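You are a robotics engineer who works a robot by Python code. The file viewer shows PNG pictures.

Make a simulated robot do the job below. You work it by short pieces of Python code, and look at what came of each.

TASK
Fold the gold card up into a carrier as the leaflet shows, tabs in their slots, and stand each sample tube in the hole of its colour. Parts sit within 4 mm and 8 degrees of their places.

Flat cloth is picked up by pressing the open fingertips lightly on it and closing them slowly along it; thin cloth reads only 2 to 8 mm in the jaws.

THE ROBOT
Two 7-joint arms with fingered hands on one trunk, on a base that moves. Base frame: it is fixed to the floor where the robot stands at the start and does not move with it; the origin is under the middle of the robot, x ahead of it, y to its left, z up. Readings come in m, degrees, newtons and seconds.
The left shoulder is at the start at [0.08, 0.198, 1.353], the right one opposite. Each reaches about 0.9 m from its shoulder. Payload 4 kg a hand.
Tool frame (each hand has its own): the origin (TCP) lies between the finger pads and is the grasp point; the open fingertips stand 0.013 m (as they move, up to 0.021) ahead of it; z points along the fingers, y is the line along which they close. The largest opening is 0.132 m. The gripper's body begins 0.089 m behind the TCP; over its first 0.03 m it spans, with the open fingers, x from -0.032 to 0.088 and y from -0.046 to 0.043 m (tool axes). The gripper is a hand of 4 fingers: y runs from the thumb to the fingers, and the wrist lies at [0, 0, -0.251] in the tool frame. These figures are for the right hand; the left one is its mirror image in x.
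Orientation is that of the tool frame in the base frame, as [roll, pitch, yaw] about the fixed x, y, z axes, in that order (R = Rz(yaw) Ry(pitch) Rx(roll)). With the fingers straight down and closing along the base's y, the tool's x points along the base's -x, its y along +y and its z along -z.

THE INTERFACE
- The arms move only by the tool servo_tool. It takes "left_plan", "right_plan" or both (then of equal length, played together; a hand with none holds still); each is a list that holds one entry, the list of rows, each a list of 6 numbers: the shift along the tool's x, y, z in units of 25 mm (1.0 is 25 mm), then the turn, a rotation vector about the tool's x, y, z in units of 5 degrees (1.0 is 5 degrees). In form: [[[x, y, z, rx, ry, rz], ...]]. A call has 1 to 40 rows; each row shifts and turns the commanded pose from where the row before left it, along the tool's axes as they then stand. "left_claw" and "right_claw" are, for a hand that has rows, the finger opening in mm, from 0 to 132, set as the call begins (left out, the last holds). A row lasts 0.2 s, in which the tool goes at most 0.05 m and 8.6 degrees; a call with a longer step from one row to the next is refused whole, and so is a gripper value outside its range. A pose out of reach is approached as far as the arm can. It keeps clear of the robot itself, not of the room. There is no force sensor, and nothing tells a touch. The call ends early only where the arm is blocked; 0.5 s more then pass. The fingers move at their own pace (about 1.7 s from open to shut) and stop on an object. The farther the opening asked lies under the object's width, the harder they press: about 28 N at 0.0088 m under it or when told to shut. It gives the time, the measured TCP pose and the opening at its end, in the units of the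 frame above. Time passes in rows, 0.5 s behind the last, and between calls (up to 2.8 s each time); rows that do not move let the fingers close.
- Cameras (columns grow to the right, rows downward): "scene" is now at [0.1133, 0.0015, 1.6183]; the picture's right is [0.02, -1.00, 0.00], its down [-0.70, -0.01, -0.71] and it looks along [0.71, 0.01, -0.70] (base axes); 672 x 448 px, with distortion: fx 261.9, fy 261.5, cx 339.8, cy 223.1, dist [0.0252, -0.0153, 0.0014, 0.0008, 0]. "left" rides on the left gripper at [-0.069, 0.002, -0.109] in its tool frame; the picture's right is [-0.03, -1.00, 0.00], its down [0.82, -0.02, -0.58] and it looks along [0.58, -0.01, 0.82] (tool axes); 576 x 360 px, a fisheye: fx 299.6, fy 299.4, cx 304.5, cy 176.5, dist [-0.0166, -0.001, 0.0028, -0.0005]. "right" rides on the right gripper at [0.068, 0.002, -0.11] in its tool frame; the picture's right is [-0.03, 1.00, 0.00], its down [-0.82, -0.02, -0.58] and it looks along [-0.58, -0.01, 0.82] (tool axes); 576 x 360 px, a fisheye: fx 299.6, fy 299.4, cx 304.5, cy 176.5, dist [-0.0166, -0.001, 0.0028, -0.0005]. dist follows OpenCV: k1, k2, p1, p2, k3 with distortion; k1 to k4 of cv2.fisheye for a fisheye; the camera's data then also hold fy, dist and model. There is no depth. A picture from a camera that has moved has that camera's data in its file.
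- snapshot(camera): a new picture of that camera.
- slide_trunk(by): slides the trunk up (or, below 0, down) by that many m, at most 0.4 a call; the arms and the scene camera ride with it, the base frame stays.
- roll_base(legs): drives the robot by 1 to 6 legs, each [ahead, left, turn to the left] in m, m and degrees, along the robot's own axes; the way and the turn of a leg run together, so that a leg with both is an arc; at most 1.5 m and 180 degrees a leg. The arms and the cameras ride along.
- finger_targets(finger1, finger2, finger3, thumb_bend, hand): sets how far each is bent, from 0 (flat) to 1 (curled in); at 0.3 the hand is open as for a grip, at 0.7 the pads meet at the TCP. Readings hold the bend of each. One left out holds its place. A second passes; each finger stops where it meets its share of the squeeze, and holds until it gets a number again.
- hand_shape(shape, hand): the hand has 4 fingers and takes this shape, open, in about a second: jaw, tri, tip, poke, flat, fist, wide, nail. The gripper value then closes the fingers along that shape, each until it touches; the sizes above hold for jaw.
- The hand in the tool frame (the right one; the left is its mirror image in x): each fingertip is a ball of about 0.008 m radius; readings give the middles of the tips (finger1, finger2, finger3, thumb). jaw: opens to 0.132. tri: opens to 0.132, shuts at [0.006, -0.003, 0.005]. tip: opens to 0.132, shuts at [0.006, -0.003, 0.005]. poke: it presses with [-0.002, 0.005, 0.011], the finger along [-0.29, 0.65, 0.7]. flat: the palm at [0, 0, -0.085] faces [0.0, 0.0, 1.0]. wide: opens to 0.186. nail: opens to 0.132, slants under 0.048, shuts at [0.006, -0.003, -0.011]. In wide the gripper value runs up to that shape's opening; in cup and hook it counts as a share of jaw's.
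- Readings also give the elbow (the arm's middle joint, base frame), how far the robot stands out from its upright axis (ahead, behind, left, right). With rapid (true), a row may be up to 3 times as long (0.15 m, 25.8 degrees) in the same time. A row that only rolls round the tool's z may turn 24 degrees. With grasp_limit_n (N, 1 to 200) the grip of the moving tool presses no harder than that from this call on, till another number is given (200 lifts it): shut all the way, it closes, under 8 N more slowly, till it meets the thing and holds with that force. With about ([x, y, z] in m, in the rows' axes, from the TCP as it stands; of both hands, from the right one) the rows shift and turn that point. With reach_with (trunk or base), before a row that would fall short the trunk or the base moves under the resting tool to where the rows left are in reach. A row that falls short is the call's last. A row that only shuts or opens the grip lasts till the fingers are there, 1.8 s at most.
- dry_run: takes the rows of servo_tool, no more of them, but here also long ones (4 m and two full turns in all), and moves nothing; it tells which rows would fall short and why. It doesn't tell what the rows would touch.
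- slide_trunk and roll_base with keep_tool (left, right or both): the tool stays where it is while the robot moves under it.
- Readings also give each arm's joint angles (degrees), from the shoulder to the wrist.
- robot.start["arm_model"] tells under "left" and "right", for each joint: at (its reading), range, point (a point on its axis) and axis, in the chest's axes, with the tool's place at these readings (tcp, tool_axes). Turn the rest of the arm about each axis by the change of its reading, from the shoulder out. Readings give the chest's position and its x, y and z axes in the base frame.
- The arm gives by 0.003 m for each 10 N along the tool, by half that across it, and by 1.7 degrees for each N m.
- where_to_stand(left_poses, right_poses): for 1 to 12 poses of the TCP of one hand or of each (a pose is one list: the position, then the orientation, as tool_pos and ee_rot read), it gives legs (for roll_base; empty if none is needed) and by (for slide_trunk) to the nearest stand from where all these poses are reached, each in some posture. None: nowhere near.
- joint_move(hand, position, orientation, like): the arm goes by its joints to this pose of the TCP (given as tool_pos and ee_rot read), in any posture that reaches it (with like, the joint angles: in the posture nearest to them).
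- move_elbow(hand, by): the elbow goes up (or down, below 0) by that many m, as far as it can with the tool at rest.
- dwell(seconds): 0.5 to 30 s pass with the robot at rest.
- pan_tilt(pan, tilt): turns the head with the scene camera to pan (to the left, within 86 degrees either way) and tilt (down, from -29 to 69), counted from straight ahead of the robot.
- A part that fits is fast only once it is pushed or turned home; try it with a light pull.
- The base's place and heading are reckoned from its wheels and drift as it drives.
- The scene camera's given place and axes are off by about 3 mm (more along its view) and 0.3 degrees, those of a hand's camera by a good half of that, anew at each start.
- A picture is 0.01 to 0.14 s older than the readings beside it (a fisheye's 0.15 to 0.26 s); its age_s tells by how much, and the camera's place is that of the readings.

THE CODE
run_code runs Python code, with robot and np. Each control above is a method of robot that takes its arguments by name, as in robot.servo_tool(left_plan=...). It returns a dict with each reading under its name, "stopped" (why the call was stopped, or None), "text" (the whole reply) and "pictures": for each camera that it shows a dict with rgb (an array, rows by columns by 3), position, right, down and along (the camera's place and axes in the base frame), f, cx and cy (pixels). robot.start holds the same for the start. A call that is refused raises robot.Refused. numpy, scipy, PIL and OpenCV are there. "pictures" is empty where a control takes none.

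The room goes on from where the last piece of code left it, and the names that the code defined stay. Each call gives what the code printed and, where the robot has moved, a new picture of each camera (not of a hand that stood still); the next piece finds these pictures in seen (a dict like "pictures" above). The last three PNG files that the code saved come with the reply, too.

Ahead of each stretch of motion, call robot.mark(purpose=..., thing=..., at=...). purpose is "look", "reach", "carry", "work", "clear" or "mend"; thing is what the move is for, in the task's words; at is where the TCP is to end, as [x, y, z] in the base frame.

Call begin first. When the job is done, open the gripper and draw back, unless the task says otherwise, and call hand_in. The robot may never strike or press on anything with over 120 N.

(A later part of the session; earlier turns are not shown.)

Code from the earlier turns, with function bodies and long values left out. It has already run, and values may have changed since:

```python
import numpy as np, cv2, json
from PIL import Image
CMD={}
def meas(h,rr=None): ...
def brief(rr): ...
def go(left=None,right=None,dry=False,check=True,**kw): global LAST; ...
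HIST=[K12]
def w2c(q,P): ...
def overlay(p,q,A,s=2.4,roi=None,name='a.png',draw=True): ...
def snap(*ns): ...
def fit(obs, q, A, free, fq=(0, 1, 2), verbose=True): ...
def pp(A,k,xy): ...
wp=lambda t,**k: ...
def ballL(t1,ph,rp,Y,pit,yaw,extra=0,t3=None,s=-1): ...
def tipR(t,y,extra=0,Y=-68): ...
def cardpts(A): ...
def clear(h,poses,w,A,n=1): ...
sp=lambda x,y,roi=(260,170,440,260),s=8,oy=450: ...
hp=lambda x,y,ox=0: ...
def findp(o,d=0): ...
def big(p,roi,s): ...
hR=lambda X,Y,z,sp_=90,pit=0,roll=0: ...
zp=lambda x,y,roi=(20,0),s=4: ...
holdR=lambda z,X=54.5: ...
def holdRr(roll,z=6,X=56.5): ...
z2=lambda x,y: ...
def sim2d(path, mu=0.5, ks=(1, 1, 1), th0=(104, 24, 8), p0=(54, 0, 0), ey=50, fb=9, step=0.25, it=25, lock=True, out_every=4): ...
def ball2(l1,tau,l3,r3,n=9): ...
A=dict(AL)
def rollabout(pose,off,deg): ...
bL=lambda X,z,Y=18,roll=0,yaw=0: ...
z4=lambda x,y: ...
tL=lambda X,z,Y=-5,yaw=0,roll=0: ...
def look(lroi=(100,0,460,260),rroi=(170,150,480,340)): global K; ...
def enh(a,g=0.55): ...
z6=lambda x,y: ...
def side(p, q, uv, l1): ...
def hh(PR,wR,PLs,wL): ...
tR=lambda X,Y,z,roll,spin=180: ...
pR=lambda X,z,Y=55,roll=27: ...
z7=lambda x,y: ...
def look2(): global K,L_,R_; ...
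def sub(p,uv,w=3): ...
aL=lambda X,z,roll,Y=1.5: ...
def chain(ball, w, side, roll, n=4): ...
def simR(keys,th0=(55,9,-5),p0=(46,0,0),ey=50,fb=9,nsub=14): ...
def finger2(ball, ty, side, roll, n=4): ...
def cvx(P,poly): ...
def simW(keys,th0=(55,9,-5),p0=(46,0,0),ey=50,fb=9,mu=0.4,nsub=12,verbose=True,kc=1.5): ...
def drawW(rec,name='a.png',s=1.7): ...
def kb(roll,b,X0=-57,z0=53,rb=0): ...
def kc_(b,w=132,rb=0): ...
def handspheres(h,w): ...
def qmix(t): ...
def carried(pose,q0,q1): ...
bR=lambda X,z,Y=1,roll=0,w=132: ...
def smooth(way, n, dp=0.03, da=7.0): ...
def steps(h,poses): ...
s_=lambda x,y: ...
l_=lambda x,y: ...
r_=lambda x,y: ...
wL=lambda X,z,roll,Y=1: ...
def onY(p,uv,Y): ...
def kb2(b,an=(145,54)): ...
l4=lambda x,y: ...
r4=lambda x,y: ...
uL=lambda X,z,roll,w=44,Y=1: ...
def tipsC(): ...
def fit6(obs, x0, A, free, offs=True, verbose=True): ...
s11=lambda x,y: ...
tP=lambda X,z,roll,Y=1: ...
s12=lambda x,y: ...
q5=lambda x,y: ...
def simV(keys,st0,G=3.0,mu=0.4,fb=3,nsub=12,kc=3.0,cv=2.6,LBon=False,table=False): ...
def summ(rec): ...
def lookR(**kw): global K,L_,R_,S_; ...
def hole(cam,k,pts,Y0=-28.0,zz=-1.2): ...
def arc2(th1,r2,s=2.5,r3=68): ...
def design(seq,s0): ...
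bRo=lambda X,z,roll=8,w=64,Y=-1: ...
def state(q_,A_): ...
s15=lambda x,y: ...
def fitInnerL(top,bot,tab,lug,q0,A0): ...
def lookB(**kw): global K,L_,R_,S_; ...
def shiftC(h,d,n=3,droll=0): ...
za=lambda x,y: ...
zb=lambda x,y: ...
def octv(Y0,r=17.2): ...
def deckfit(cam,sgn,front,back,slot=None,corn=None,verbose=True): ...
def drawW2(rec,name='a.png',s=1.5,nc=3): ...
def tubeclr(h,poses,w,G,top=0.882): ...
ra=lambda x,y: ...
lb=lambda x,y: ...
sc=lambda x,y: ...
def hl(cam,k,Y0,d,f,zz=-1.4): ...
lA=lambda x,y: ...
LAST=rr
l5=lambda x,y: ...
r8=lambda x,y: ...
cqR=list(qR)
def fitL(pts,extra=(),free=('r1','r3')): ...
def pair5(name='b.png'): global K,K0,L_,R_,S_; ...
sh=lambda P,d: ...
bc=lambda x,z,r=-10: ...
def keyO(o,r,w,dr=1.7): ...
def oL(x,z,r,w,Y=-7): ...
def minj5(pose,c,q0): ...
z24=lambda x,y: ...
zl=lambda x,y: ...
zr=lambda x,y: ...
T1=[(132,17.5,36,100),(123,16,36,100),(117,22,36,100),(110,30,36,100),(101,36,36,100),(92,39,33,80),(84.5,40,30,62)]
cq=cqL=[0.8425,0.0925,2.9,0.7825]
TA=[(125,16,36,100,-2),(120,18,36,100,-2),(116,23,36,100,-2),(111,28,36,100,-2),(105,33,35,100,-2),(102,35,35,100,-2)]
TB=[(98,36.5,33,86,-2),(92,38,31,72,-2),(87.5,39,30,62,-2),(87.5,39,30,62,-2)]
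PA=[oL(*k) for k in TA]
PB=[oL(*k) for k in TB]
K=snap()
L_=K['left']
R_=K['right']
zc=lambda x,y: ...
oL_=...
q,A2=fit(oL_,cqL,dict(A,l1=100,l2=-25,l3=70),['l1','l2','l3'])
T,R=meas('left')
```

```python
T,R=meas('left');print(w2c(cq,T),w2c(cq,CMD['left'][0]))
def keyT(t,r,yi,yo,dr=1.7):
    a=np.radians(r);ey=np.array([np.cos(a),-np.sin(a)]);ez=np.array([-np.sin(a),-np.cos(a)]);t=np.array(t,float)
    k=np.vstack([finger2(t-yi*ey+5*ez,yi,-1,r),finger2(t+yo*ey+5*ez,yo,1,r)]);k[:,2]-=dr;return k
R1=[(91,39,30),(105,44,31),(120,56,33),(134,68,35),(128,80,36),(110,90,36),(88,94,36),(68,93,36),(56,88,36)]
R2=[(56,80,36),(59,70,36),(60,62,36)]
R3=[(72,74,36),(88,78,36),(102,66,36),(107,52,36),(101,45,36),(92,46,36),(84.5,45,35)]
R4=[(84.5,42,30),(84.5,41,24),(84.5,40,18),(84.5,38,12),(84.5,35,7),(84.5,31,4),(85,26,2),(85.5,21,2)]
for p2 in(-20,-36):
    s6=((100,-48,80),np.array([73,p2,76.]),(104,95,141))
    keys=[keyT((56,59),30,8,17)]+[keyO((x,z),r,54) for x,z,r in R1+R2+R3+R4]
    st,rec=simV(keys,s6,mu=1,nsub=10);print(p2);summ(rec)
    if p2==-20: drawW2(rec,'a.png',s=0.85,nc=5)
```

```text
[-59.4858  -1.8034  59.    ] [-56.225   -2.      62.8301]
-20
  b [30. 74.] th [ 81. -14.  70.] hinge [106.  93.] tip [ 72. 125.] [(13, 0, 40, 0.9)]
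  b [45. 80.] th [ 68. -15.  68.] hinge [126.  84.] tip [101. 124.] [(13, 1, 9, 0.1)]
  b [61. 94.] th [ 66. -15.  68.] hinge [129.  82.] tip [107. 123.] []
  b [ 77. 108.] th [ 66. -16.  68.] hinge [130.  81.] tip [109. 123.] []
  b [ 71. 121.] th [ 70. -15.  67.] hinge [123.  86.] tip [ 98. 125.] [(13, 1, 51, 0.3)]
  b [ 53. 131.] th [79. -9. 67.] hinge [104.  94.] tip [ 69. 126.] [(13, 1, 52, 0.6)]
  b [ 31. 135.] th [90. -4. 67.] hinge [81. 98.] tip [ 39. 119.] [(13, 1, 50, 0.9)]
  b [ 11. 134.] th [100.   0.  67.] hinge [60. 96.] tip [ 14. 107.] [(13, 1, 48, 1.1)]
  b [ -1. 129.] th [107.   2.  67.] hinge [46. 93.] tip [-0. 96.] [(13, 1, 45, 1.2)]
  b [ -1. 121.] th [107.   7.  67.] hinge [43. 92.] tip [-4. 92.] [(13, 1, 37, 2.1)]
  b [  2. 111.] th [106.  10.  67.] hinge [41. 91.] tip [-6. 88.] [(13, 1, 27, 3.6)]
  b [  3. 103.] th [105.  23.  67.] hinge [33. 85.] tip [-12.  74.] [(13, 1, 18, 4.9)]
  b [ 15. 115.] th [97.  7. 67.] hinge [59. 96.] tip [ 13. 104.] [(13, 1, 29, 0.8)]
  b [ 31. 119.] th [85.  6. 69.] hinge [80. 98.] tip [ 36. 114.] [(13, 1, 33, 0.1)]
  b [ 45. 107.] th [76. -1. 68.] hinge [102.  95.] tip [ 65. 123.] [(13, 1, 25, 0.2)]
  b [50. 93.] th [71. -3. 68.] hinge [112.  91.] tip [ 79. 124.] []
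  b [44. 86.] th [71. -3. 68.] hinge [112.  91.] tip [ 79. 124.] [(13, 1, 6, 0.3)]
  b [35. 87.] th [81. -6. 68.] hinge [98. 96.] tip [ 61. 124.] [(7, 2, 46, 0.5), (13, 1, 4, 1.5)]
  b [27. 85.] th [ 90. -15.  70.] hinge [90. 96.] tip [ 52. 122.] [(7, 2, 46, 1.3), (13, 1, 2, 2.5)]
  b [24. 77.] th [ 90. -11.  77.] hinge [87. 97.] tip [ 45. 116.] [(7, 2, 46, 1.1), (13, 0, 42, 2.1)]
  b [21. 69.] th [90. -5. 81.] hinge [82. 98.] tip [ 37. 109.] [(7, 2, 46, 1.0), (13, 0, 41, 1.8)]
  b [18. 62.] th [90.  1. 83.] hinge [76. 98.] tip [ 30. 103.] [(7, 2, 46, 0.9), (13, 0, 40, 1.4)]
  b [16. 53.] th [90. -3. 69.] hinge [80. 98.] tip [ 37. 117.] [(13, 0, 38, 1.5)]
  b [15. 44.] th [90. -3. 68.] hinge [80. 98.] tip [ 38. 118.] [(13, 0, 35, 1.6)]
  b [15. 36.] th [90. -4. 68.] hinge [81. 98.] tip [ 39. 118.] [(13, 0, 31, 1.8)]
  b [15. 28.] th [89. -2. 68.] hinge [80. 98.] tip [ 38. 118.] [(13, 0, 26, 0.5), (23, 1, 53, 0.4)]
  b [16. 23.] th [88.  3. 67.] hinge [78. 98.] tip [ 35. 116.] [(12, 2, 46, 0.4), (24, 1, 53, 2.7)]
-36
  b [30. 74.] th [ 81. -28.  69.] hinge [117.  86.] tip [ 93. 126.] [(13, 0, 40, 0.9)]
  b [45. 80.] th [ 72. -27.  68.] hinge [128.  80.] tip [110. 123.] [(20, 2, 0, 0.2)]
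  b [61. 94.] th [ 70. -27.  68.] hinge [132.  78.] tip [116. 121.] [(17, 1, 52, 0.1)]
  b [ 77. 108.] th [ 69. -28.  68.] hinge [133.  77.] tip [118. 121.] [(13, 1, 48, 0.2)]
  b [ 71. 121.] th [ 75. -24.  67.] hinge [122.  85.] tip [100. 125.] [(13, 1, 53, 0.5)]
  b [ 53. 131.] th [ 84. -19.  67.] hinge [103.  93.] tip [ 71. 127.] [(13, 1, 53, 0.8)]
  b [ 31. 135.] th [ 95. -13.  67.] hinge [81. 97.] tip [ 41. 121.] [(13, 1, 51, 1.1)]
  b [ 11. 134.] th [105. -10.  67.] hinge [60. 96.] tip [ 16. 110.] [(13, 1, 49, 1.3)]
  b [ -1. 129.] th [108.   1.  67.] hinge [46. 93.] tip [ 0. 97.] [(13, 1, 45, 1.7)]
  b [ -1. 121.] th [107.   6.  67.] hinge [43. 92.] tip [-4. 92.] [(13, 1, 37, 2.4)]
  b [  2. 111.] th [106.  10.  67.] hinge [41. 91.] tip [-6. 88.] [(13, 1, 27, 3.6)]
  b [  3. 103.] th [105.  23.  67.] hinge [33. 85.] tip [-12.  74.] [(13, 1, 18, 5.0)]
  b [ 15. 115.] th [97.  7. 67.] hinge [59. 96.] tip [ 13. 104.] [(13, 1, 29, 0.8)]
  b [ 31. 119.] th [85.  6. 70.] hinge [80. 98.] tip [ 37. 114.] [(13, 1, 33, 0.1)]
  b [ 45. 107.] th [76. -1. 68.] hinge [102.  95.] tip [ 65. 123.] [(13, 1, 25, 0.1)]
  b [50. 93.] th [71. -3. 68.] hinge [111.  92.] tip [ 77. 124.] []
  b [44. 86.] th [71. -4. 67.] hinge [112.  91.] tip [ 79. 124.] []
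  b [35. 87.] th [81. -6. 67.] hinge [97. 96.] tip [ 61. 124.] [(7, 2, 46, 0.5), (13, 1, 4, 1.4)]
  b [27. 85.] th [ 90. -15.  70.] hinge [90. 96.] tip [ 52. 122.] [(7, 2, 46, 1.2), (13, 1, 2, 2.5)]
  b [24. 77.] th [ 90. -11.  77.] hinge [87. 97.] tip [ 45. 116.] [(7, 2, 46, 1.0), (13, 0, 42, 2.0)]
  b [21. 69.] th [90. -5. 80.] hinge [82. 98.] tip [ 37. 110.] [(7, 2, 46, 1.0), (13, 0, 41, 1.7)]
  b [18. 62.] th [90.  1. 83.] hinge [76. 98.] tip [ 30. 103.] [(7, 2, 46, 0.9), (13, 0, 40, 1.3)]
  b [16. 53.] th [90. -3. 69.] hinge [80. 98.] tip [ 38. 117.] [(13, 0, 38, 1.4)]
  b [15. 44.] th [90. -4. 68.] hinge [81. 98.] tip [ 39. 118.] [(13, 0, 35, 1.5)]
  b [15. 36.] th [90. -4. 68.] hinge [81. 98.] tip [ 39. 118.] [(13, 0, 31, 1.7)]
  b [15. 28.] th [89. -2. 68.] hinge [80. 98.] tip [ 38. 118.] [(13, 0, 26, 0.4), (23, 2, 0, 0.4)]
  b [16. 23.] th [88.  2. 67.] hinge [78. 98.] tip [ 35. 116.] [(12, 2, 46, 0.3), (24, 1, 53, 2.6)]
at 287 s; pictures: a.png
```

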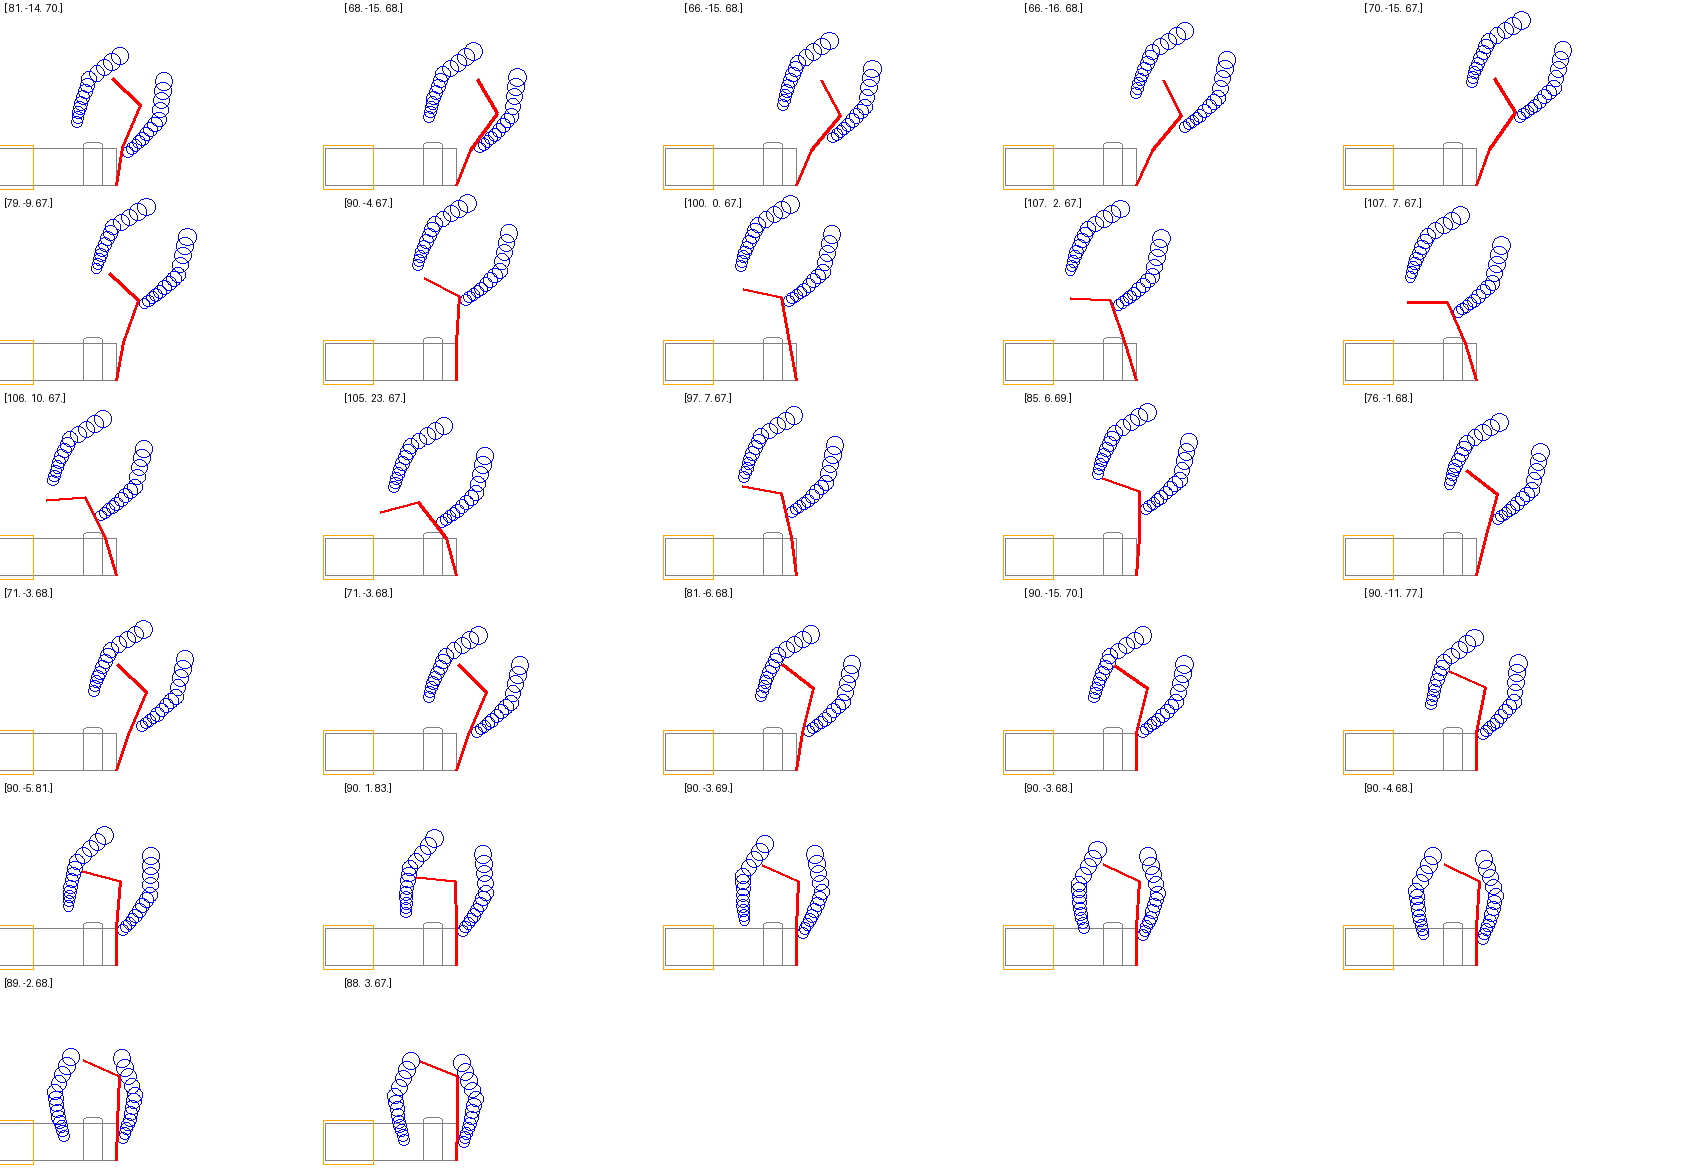

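```python
def tcpO(o,r,yo): a=np.radians(r);return np.array(o,float)-yo*np.array([np.cos(a),-np.sin(a)])-5*np.array([-np.sin(a),-np.cos(a)])
def tcpI(o,r,yi): a=np.radians(r);return np.array(o,float)+yi*np.array([np.cos(a),-np.sin(a)])-5*np.array([-np.sin(a),-np.cos(a)])
def balls(t,r,yi,yo): k=keyT(t,r,yi,yo);return k[0,:2].round(0),k[13,:2].round(0)
S1=[((56,59),30,8,17),((56,59),30,58,17)]+[(tcpO((x,z),r,17),r,58,17) for x,z,r in[(92,52,31),(110,58,33),(122,70,35),(112,82,36),(92,87,36),(76,85,36),(66,81,36)]]
S2=[(S1[-1][0],36,33,17)]
tl=S2[-1][0];print(balls(tl,36,33,17))
S3=[(tl+[0,-4],36,33,17),(tl+[0,-4],36,33,37)]
S4=[(tcpI((x,z),r,33),r,33,37) for x,z,r in[(24,97,36),(21,88,36),(18,78,31),(16,68,23),(15,58,15),(14.5,48,9),(14.5,38,4),(14.5,30,1),(14.5,24,0)]]
for mu in(1,0.6):
  for p2 in(-20,-36):
    s6=((100,-48,80),np.array([73,p2,76.]),(104,95,141))
    KS=S1+S2+S3+S4
    st,rec=simV([keyT(*k) for k in KS],s6,mu=mu,nsub=10);print(mu,p2);summ(rec if mu==1 else rec[7:])
    if p2==-20 and mu==1: drawW2(rec,'a.png',s=0.85,nc=5)
print([balls(*k)[1].tolist() for k in KS])
```

```text
(array([ 26., 110.]), array([66., 81.]))
1 -20
  b [ 3. 84.] th [100. -23.  67.] hinge [82. 96.] tip [ 44. 123.] [(8, 2, 46, 0.7), (9, 2, 46, 6.2), (13, 1, 2, 88.1), (14, 1, 5, 80.1), (15, 1, 9, 14.4)]
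  b [28. 91.] th [ 85. -16.  64.] hinge [100.  94.] tip [ 69. 128.] [(13, 1, 11, 1.6)]
  b [47. 99.] th [ 72. -15.  64.] hinge [120.  87.] tip [ 96. 127.] [(13, 1, 23, 0.2)]
  b [ 61. 113.] th [ 70. -15.  64.] hinge [124.  85.] tip [101. 126.] [(13, 1, 40, 0.1)]
  b [ 51. 126.] th [ 77. -11.  65.] hinge [108.  92.] tip [ 78. 127.] [(13, 1, 45, 0.5)]
  b [ 31. 131.] th [88. -6. 65.] hinge [86. 97.] tip [ 47. 123.] [(13, 1, 44, 0.9)]
  b [ 15. 129.] th [97. -3. 65.] hinge [68. 98.] tip [ 24. 114.] [(13, 1, 40, 1.1)]
  b [  5. 125.] th [104.  -1.  65.] hinge [55. 96.] tip [ 10. 106.] [(13, 1, 37, 1.3)]
  b [ 26. 110.] th [103.  -1.  65.] hinge [55. 96.] tip [ 10. 105.] [(13, 1, 37, 1.2)]
  b [ 26. 106.] th [104.  -0.  69.] hinge [54. 95.] tip [  8. 101.] [(0, 2, 29, 0.6), (13, 1, 33, 1.5)]
  b [ 26. 106.] th [101.   2.  71.] hinge [56. 96.] tip [ 10. 101.] [(0, 2, 31, 0.6)]
  b [24. 97.] th [99.  8. 83.] hinge [54. 95.] tip [ 9. 87.] [(0, 2, 29, 1.8)]
  b [21. 88.] th [98. 16. 91.] hinge [49. 93.] tip [ 7. 73.] [(0, 2, 27, 2.6), (13, 1, 0, 2.5)]
  b [18. 78.] th [ 99.  23. 100.] hinge [42. 89.] tip [ 7. 59.] [(0, 2, 25, 3.7), (13, 0, 41, 2.1)]
  b [16. 68.] th [ 96.  38. 101.] hinge [36. 83.] tip [ 9. 45.] [(0, 2, 23, 3.6), (13, 0, 40, 2.0)]
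  b [15. 58.] th [ 93.  52. 100.] hinge [31. 75.] tip [11. 33.] [(0, 2, 22, 3.5), (13, 0, 39, 2.3)]
  b [14. 48.] th [91. 64. 99.] hinge [27. 67.] tip [15. 22.] [(0, 2, 21, 3.6), (13, 0, 36, 2.8)]
  b [14. 38.] th [90. 76. 95.] hinge [25. 57.] tip [18. 11.] [(0, 2, 20, 3.3), (13, 0, 33, 2.8)]
  b [14. 30.] th [90. 85. 90.] hinge [24. 50.] tip [19.  3.] [(0, 2, 20, 2.7), (13, 0, 28, 2.4)]
  b [14. 24.] th [89. 87. 89.] hinge [24. 48.] tip [20.  1.] [(0, 2, 24, 3.1), (13, 0, 24, 3.5)]
1 -36
  b [ 3. 84.] th [100. -23.  67.] hinge [82. 96.] tip [ 44. 123.] [(8, 2, 46, 0.5), (9, 2, 46, 5.3), (13, 1, 2, 88.2), (14, 1, 5, 80.0), (15, 1, 9, 14.3)]
  b [28. 91.] th [ 86. -22.  65.] hinge [103.  93.] tip [ 74. 129.] [(13, 1, 12, 1.3)]
  b [47. 99.] th [ 75. -24.  65.] hinge [122.  85.] tip [101. 126.] [(13, 1, 25, 0.4)]
  b [ 61. 113.] th [ 74. -24.  65.] hinge [124.  84.] tip [104. 126.] [(13, 1, 42, 0.3)]
  b [ 51. 126.] th [ 82. -21.  65.] hinge [108.  91.] tip [ 80. 128.] [(13, 1, 47, 0.8)]
  b [ 31. 131.] th [ 93. -15.  66.] hinge [87. 97.] tip [ 49. 125.] [(13, 1, 45, 1.1)]
  b [ 15. 129.] th [103. -15.  66.] hinge [69. 97.] tip [ 27. 118.] [(13, 1, 42, 1.1)]
  b [  5. 125.] th [109. -13.  66.] hinge [57. 95.] tip [ 13. 110.] [(13, 1, 38, 1.6)]
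  b [ 26. 110.] th [109. -13.  71.] hinge [57. 95.] tip [ 12. 106.] [(0, 2, 34, 0.6), (13, 1, 38, 1.1)]
  b [ 26. 106.] th [109. -12.  76.] hinge [56. 95.] tip [ 10. 101.] [(0, 2, 31, 1.1), (13, 1, 34, 1.9)]
  b [ 26. 106.] th [108. -11.  76.] hinge [57. 95.] tip [ 10. 101.] [(0, 2, 32, 0.8)]
  b [24. 97.] th [105.  -4.  89.] hinge [55. 95.] tip [ 9. 87.] [(0, 2, 29, 2.3)]
  b [21. 88.] th [98. 15. 92.] hinge [50. 93.] tip [ 7. 74.] [(0, 2, 28, 2.7), (13, 1, 0, 1.4)]
  b [18. 78.] th [ 99.  22. 100.] hinge [42. 90.] tip [ 7. 59.] [(0, 2, 26, 3.7), (13, 0, 41, 1.8)]
  b [16. 68.] th [ 96.  37. 101.] hinge [36. 84.] tip [ 9. 46.] [(0, 2, 24, 3.5), (13, 0, 40, 1.7)]
  b [15. 58.] th [ 93.  51. 100.] hinge [32. 76.] tip [12. 34.] [(0, 2, 23, 3.5), (13, 0, 39, 2.0)]
  b [14. 48.] th [91. 64. 99.] hinge [28. 67.] tip [15. 23.] [(0, 2, 22, 3.5), (13, 0, 36, 2.5)]
  b [14. 38.] th [90. 75. 96.] hinge [25. 58.] tip [18. 12.] [(0, 2, 21, 3.2), (13, 0, 33, 2.5)]
  b [14. 30.] th [90. 84. 91.] hinge [24. 50.] tip [19.  4.] [(0, 2, 20, 2.7), (13, 0, 28, 2.0)]
  b [14. 24.] th [90. 87. 89.] hinge [24. 48.] tip [20.  1.] [(0, 2, 24, 3.1), (13, 0, 24, 3.0)]
0.6 -20
  b [  5. 125.] th [104.  -2.  66.] hinge [55. 96.] tip [ 10. 105.] [(13, 1, 37, 1.3)]
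  b [ 26. 110.] th [104.  -1.  66.] hinge [55. 96.] tip [ 10. 105.] [(13, 1, 37, 1.2)]
  b [ 26. 106.] th [104.  -0.  69.] hinge [54. 95.] tip [  8. 101.] [(0, 2, 29, 0.6), (13, 1, 33, 1.2)]
  b [ 26. 106.] th [100.   2.  73.] hinge [58. 96.] tip [ 12. 100.] [(0, 2, 33, 0.7)]
  b [24. 97.] th [98.  8. 85.] hinge [56. 95.] tip [10. 87.] [(0, 2, 31, 1.8)]
  b [21. 88.] th [98. 14. 93.] hinge [51. 94.] tip [ 9. 74.] [(0, 2, 29, 2.6), (13, 1, 0, 2.1)]
  b [18. 78.] th [ 99.  21. 101.] hinge [44. 90.] tip [ 8. 60.] [(0, 2, 27, 3.6), (13, 0, 41, 1.9)]
  b [16. 68.] th [ 96.  36. 102.] hinge [37. 84.] tip [10. 47.] [(0, 2, 25, 3.4), (13, 0, 40, 1.9)]
  b [15. 58.] th [ 93.  50. 101.] hinge [32. 77.] tip [12. 35.] [(0, 2, 24, 3.4), (13, 0, 39, 2.1)]
  b [14. 48.] th [ 91.  62. 100.] hinge [28. 69.] tip [15. 24.] [(0, 2, 23, 3.4), (13, 0, 36, 2.6)]
  b [14. 38.] th [90. 74. 97.] hinge [25. 59.] tip [18. 13.] [(0, 2, 22, 3.2), (13, 0, 33, 2.6)]
  b [14. 30.] th [90. 82. 92.] hinge [24. 52.] tip [19.  5.] [(0, 2, 22, 2.7), (13, 0, 28, 2.4)]
  b [14. 24.] th [90. 87. 89.] hinge [24. 48.] tip [20.  1.] [(0, 2, 24, 2.7), (13, 0, 24, 2.8)]
0.6 -36
  b [  5. 125.] th [109. -13.  66.] hinge [57. 95.] tip [ 13. 109.] [(13, 1, 38, 1.6)]
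  b [ 26. 110.] th [109. -13.  71.] hinge [57. 95.] tip [ 12. 106.] [(0, 2, 34, 0.6), (13, 1, 38, 1.0)]
  b [ 26. 106.] th [109. -12.  76.] hinge [56. 95.] tip [ 10. 101.] [(0, 2, 31, 1.1), (13, 1, 34, 1.2)]
  b [ 26. 106.] th [108. -10.  76.] hinge [57. 95.] tip [ 11. 101.] [(0, 2, 32, 0.9)]
  b [24. 97.] th [105.  -4.  89.] hinge [55. 95.] tip [ 9. 87.] [(0, 2, 30, 2.3)]
  b [21. 88.] th [98. 15. 92.] hinge [50. 93.] tip [ 8. 74.] [(0, 2, 28, 2.7), (13, 1, 0, 1.5)]
  b [18. 78.] th [ 99.  22. 100.] hinge [43. 90.] tip [ 8. 59.] [(0, 2, 26, 3.7), (13, 0, 41, 1.8)]
  b [16. 68.] th [ 96.  37. 101.] hinge [36. 84.] tip [ 9. 46.] [(0, 2, 24, 3.5), (13, 0, 40, 1.7)]
  b [15. 58.] th [ 93.  51. 101.] hinge [32. 76.] tip [12. 34.] [(0, 2, 23, 3.5), (13, 0, 39, 2.0)]
  b [14. 48.] th [91. 63. 99.] hinge [28. 68.] tip [15. 23.] [(0, 2, 22, 3.5), (13, 0, 36, 2.4)]
  b [14. 38.] th [90. 75. 96.] hinge [25. 58.] tip [18. 12.] [(0, 2, 21, 3.2), (13, 0, 33, 2.4)]
  b [14. 30.] th [90. 83. 91.] hinge [24. 51.] tip [19.  4.] [(0, 2, 21, 2.7), (13, 0, 28, 2.1)]
  b [14. 24.] th [90. 87. 89.] hinge [24. 48.] tip [20.  1.] [(0, 2, 24, 2.9), (13, 0, 24, 2.8)]
[[68.0, 46.0], [68.0, 46.0], [92.0, 52.0], [110.0, 58.0], [122.0, 70.0], [112.0, 82.0], [92.0, 87.0], [76.0, 85.0], [66.0, 81.0], [66.0, 81.0], [66.0, 77.0], [82.0, 65.0], [81.0, 56.0], [78.0, 47.0], [78.0, 42.0], [80.0, 41.0], [83.0, 40.0], [84.0, 37.0], [84.0, 33.0], [84.0, 29.0], [84.0, 24.0]]
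at 287 s; pictures: a.png
```

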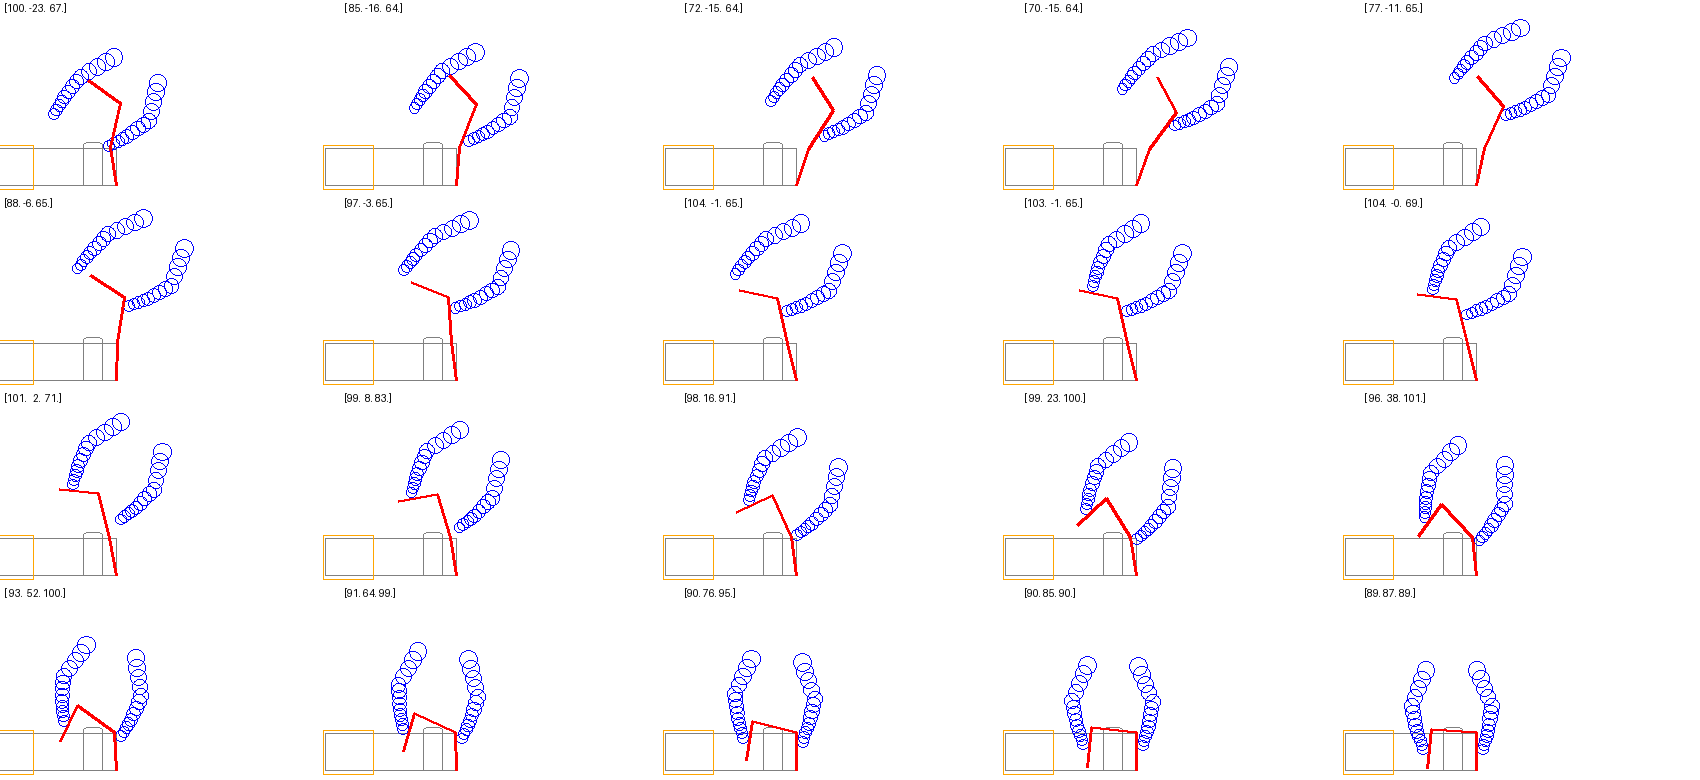

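```python
robot.mark(purpose='mend',thing='left deck of the gold card, bent back by the fingers',at=CMD['left'][0].tolist())
rr=robot.finger_targets(finger1=0.42,finger2=0.42,finger3=0.61,thumb_bend=0.61,hand='left');LAST=rr;brief(rr)
print(LAST['left_bend'],LAST['left_fingertips'])
A.update(l1=97,l2=-22,l3=68)
K=snap();L_=K['left'];R_=K['right'];S_=K['scene'];tipsC()
Image.fromarray(enh(overlay(L_,cqL,A,2.4,name=None),.6)).save('a.png')
Image.fromarray(enh(overlay(R_,cqR,A,2.4,name=None),.7)).save('b.png')
```

```text
t 288.7 stopped None
  left pos [ 1.2109 -0.5221  0.8447] err mm [-2.3  0.5 -0.6] deg [ 0.1 -0.1  0. ] w 0.0657 q [1.1, -1.3, 38.3, 77.0, 157.1, 141.5, 48.6]
  right pos [ 1.3335 -0.571   0.8265] err mm [-0.8  2.1  2.8] deg [0.3 0.3 0.4] w 0.0447 q [-10.2, 8.8, 27.4, 79.0, 137.5, 146.7, 44.9]
[0.41, 0.42, 0.6, 0.61] [[-0.0177, 0.056, 0.0053], [0.0184, 0.0541, 0.005], [0.0177, -0.0237, 0.0065], [-0.0195, -0.0241, 0.0054]]
left [[-7.4, -20.2, 85.7], [-9.2, 15.9, 85.0], [-75.8, 15.2, 44.7], [-76.7, -22.0, 45.4]]
right [[31.6, -16.1, 54.4], [30.9, 19.6, 54.7], [88.4, 20.3, 35.0], [89.0, -15.0, 34.9]]
at 289 s; pictures: scene, left, a.png, b.png
```

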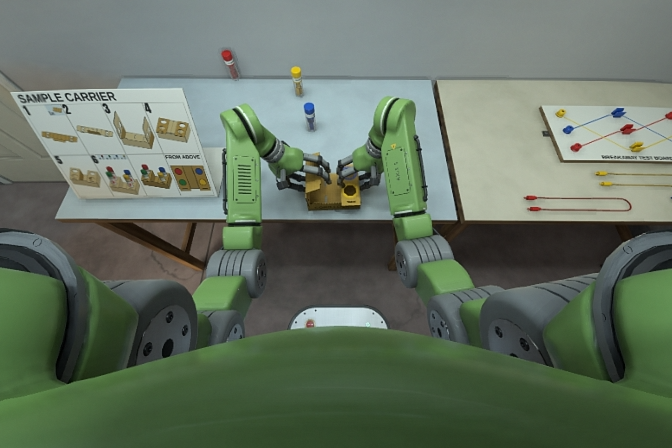

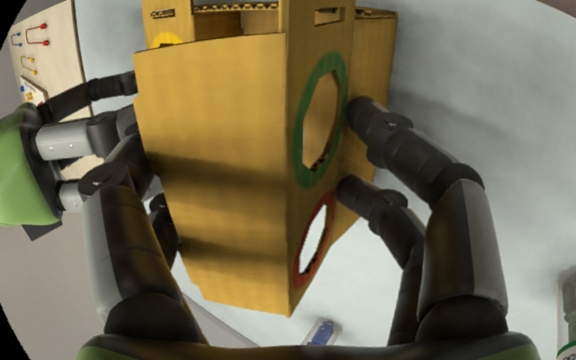

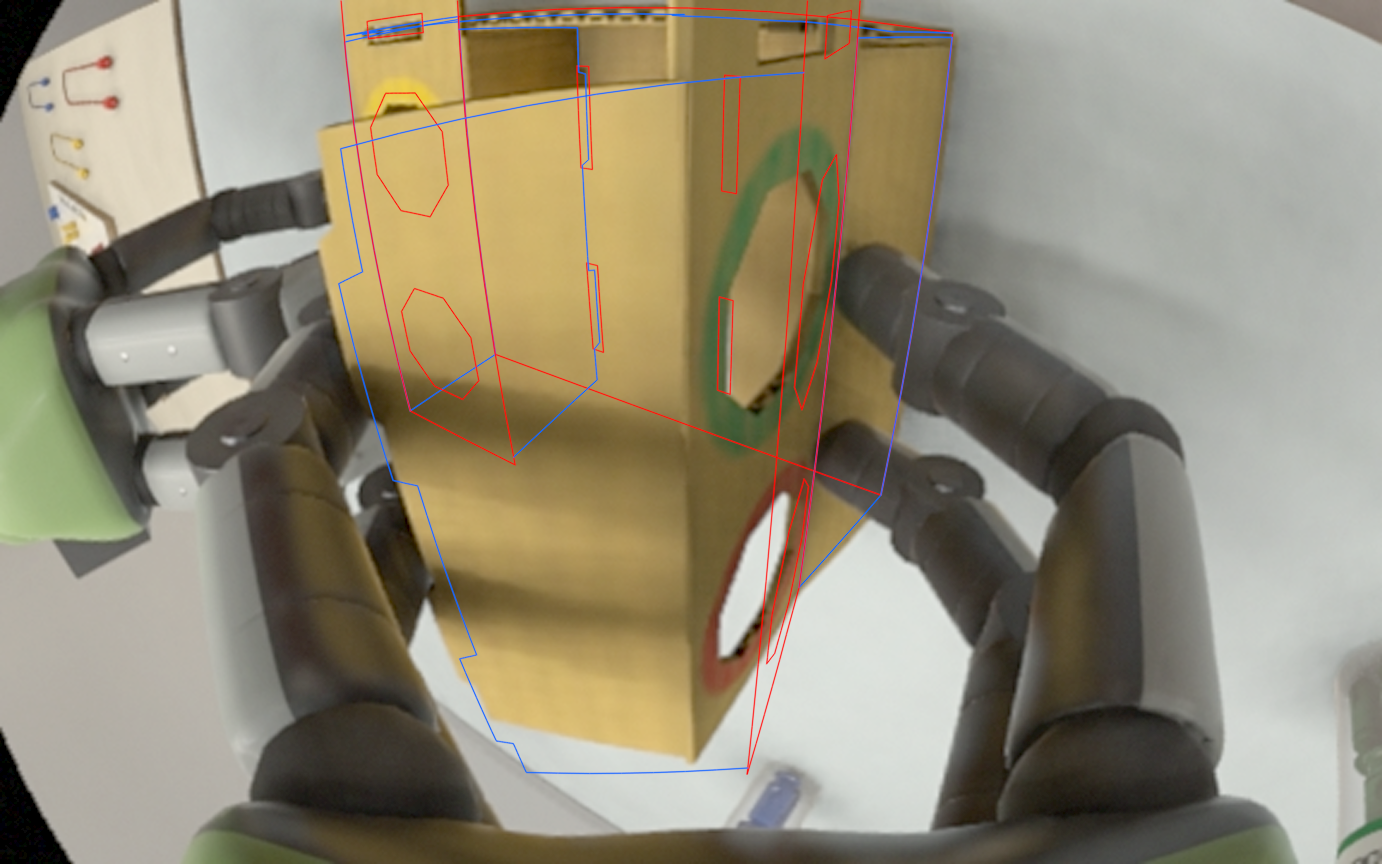

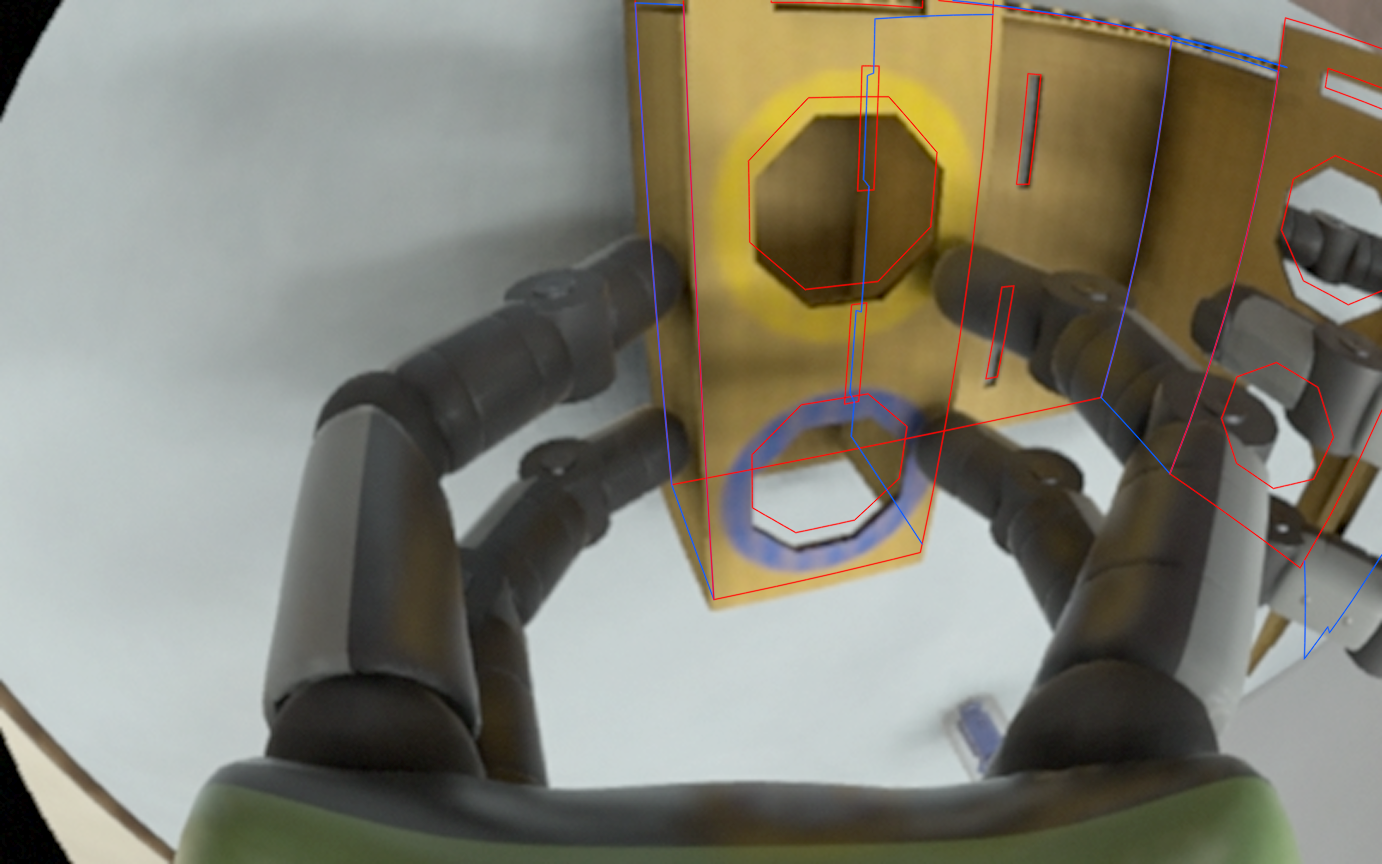

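```python
oL_=[(L_,'l3',(43.5,-58,-1.3),z24(319,129)),(L_,'l3',(0,-62.5,-1.3),z24(683,80)),(L_,'l3',(43.5,57,-1.3),z24(490,718)),(L_,'l2',(53.7,63.5,-1.3),z24(696,763)),
(L_,'l3',(43.5,-45,-1.3),z24(331,228)),(L_,'l3',(43.5,17,-1.3),z24(432,592)),(L_,'base',(21.8,-46.5,1.4),z24(588,72)),(L_,'base',(-77,-63.5,1),z24(955,42)),
(L_,'l2',(13.5,-67.5,-1.3),z24(825,19)),(L_,'l2',(39.5,-67.5,-1.3),z24(759,22)),(L_,'l2',(39.5,-62.5,-1.3),z24(758,64)),(L_,'l2',(13.5,-62.5,-1.3),z24(823,51))]
q,A2=fit(oL_,cqL,dict(A,l1=98,l2=-8,l3=70),['l1','l2','l3'])
print(pp(A2,'l2',np.array([[0,0],[53.7,0]])),pp(A2,'l3',np.array([[46.5,0]])))
T,R=meas('left');print(w2c(q,T+np.array(LAST['left_fingertips'])@R.T).round(1))
Image.fromarray(enh(overlay(L_,q,A2,2.4,name=None),.6)).save('a.png')
Image.fromarray(enh(overlay(R_,cqR,A2,4,roi=(300,0,576,300),name=None),.6)).save('b.png')
```

```text
[0.8417 0.0938 2.7097 0.7825] {'e': 89.0, 'r1': 91.0, 'r2': 88.0, 'r3': 93.0, 'l1': 102.1, 'l2': -17.4, 'l3': 70.8} res [[-1.2, 4.7], [1.0, -0.4], [-1.7, -1.6], [0.9, -2.6], [1.3, 5.7], [1.2, -0.6], [-0.2, -0.5], [-0.1, -0.7], [0.6, -0.6], [-0.6, 0.3], [-0.9, 0.2], [0.6, -0.5]]
[[-67.7401   0.      43.3214]
 [-72.6894   0.      96.7928]] [[-30.3775   0.     116.0789]]
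[[ -6.6 -21.5  85.7]
 [ -8.5  14.6  85. ]
 [-75.1  13.7  44.7]
 [-75.8 -23.5  45.4]]
at 289 s; pictures: a.png, b.png
```

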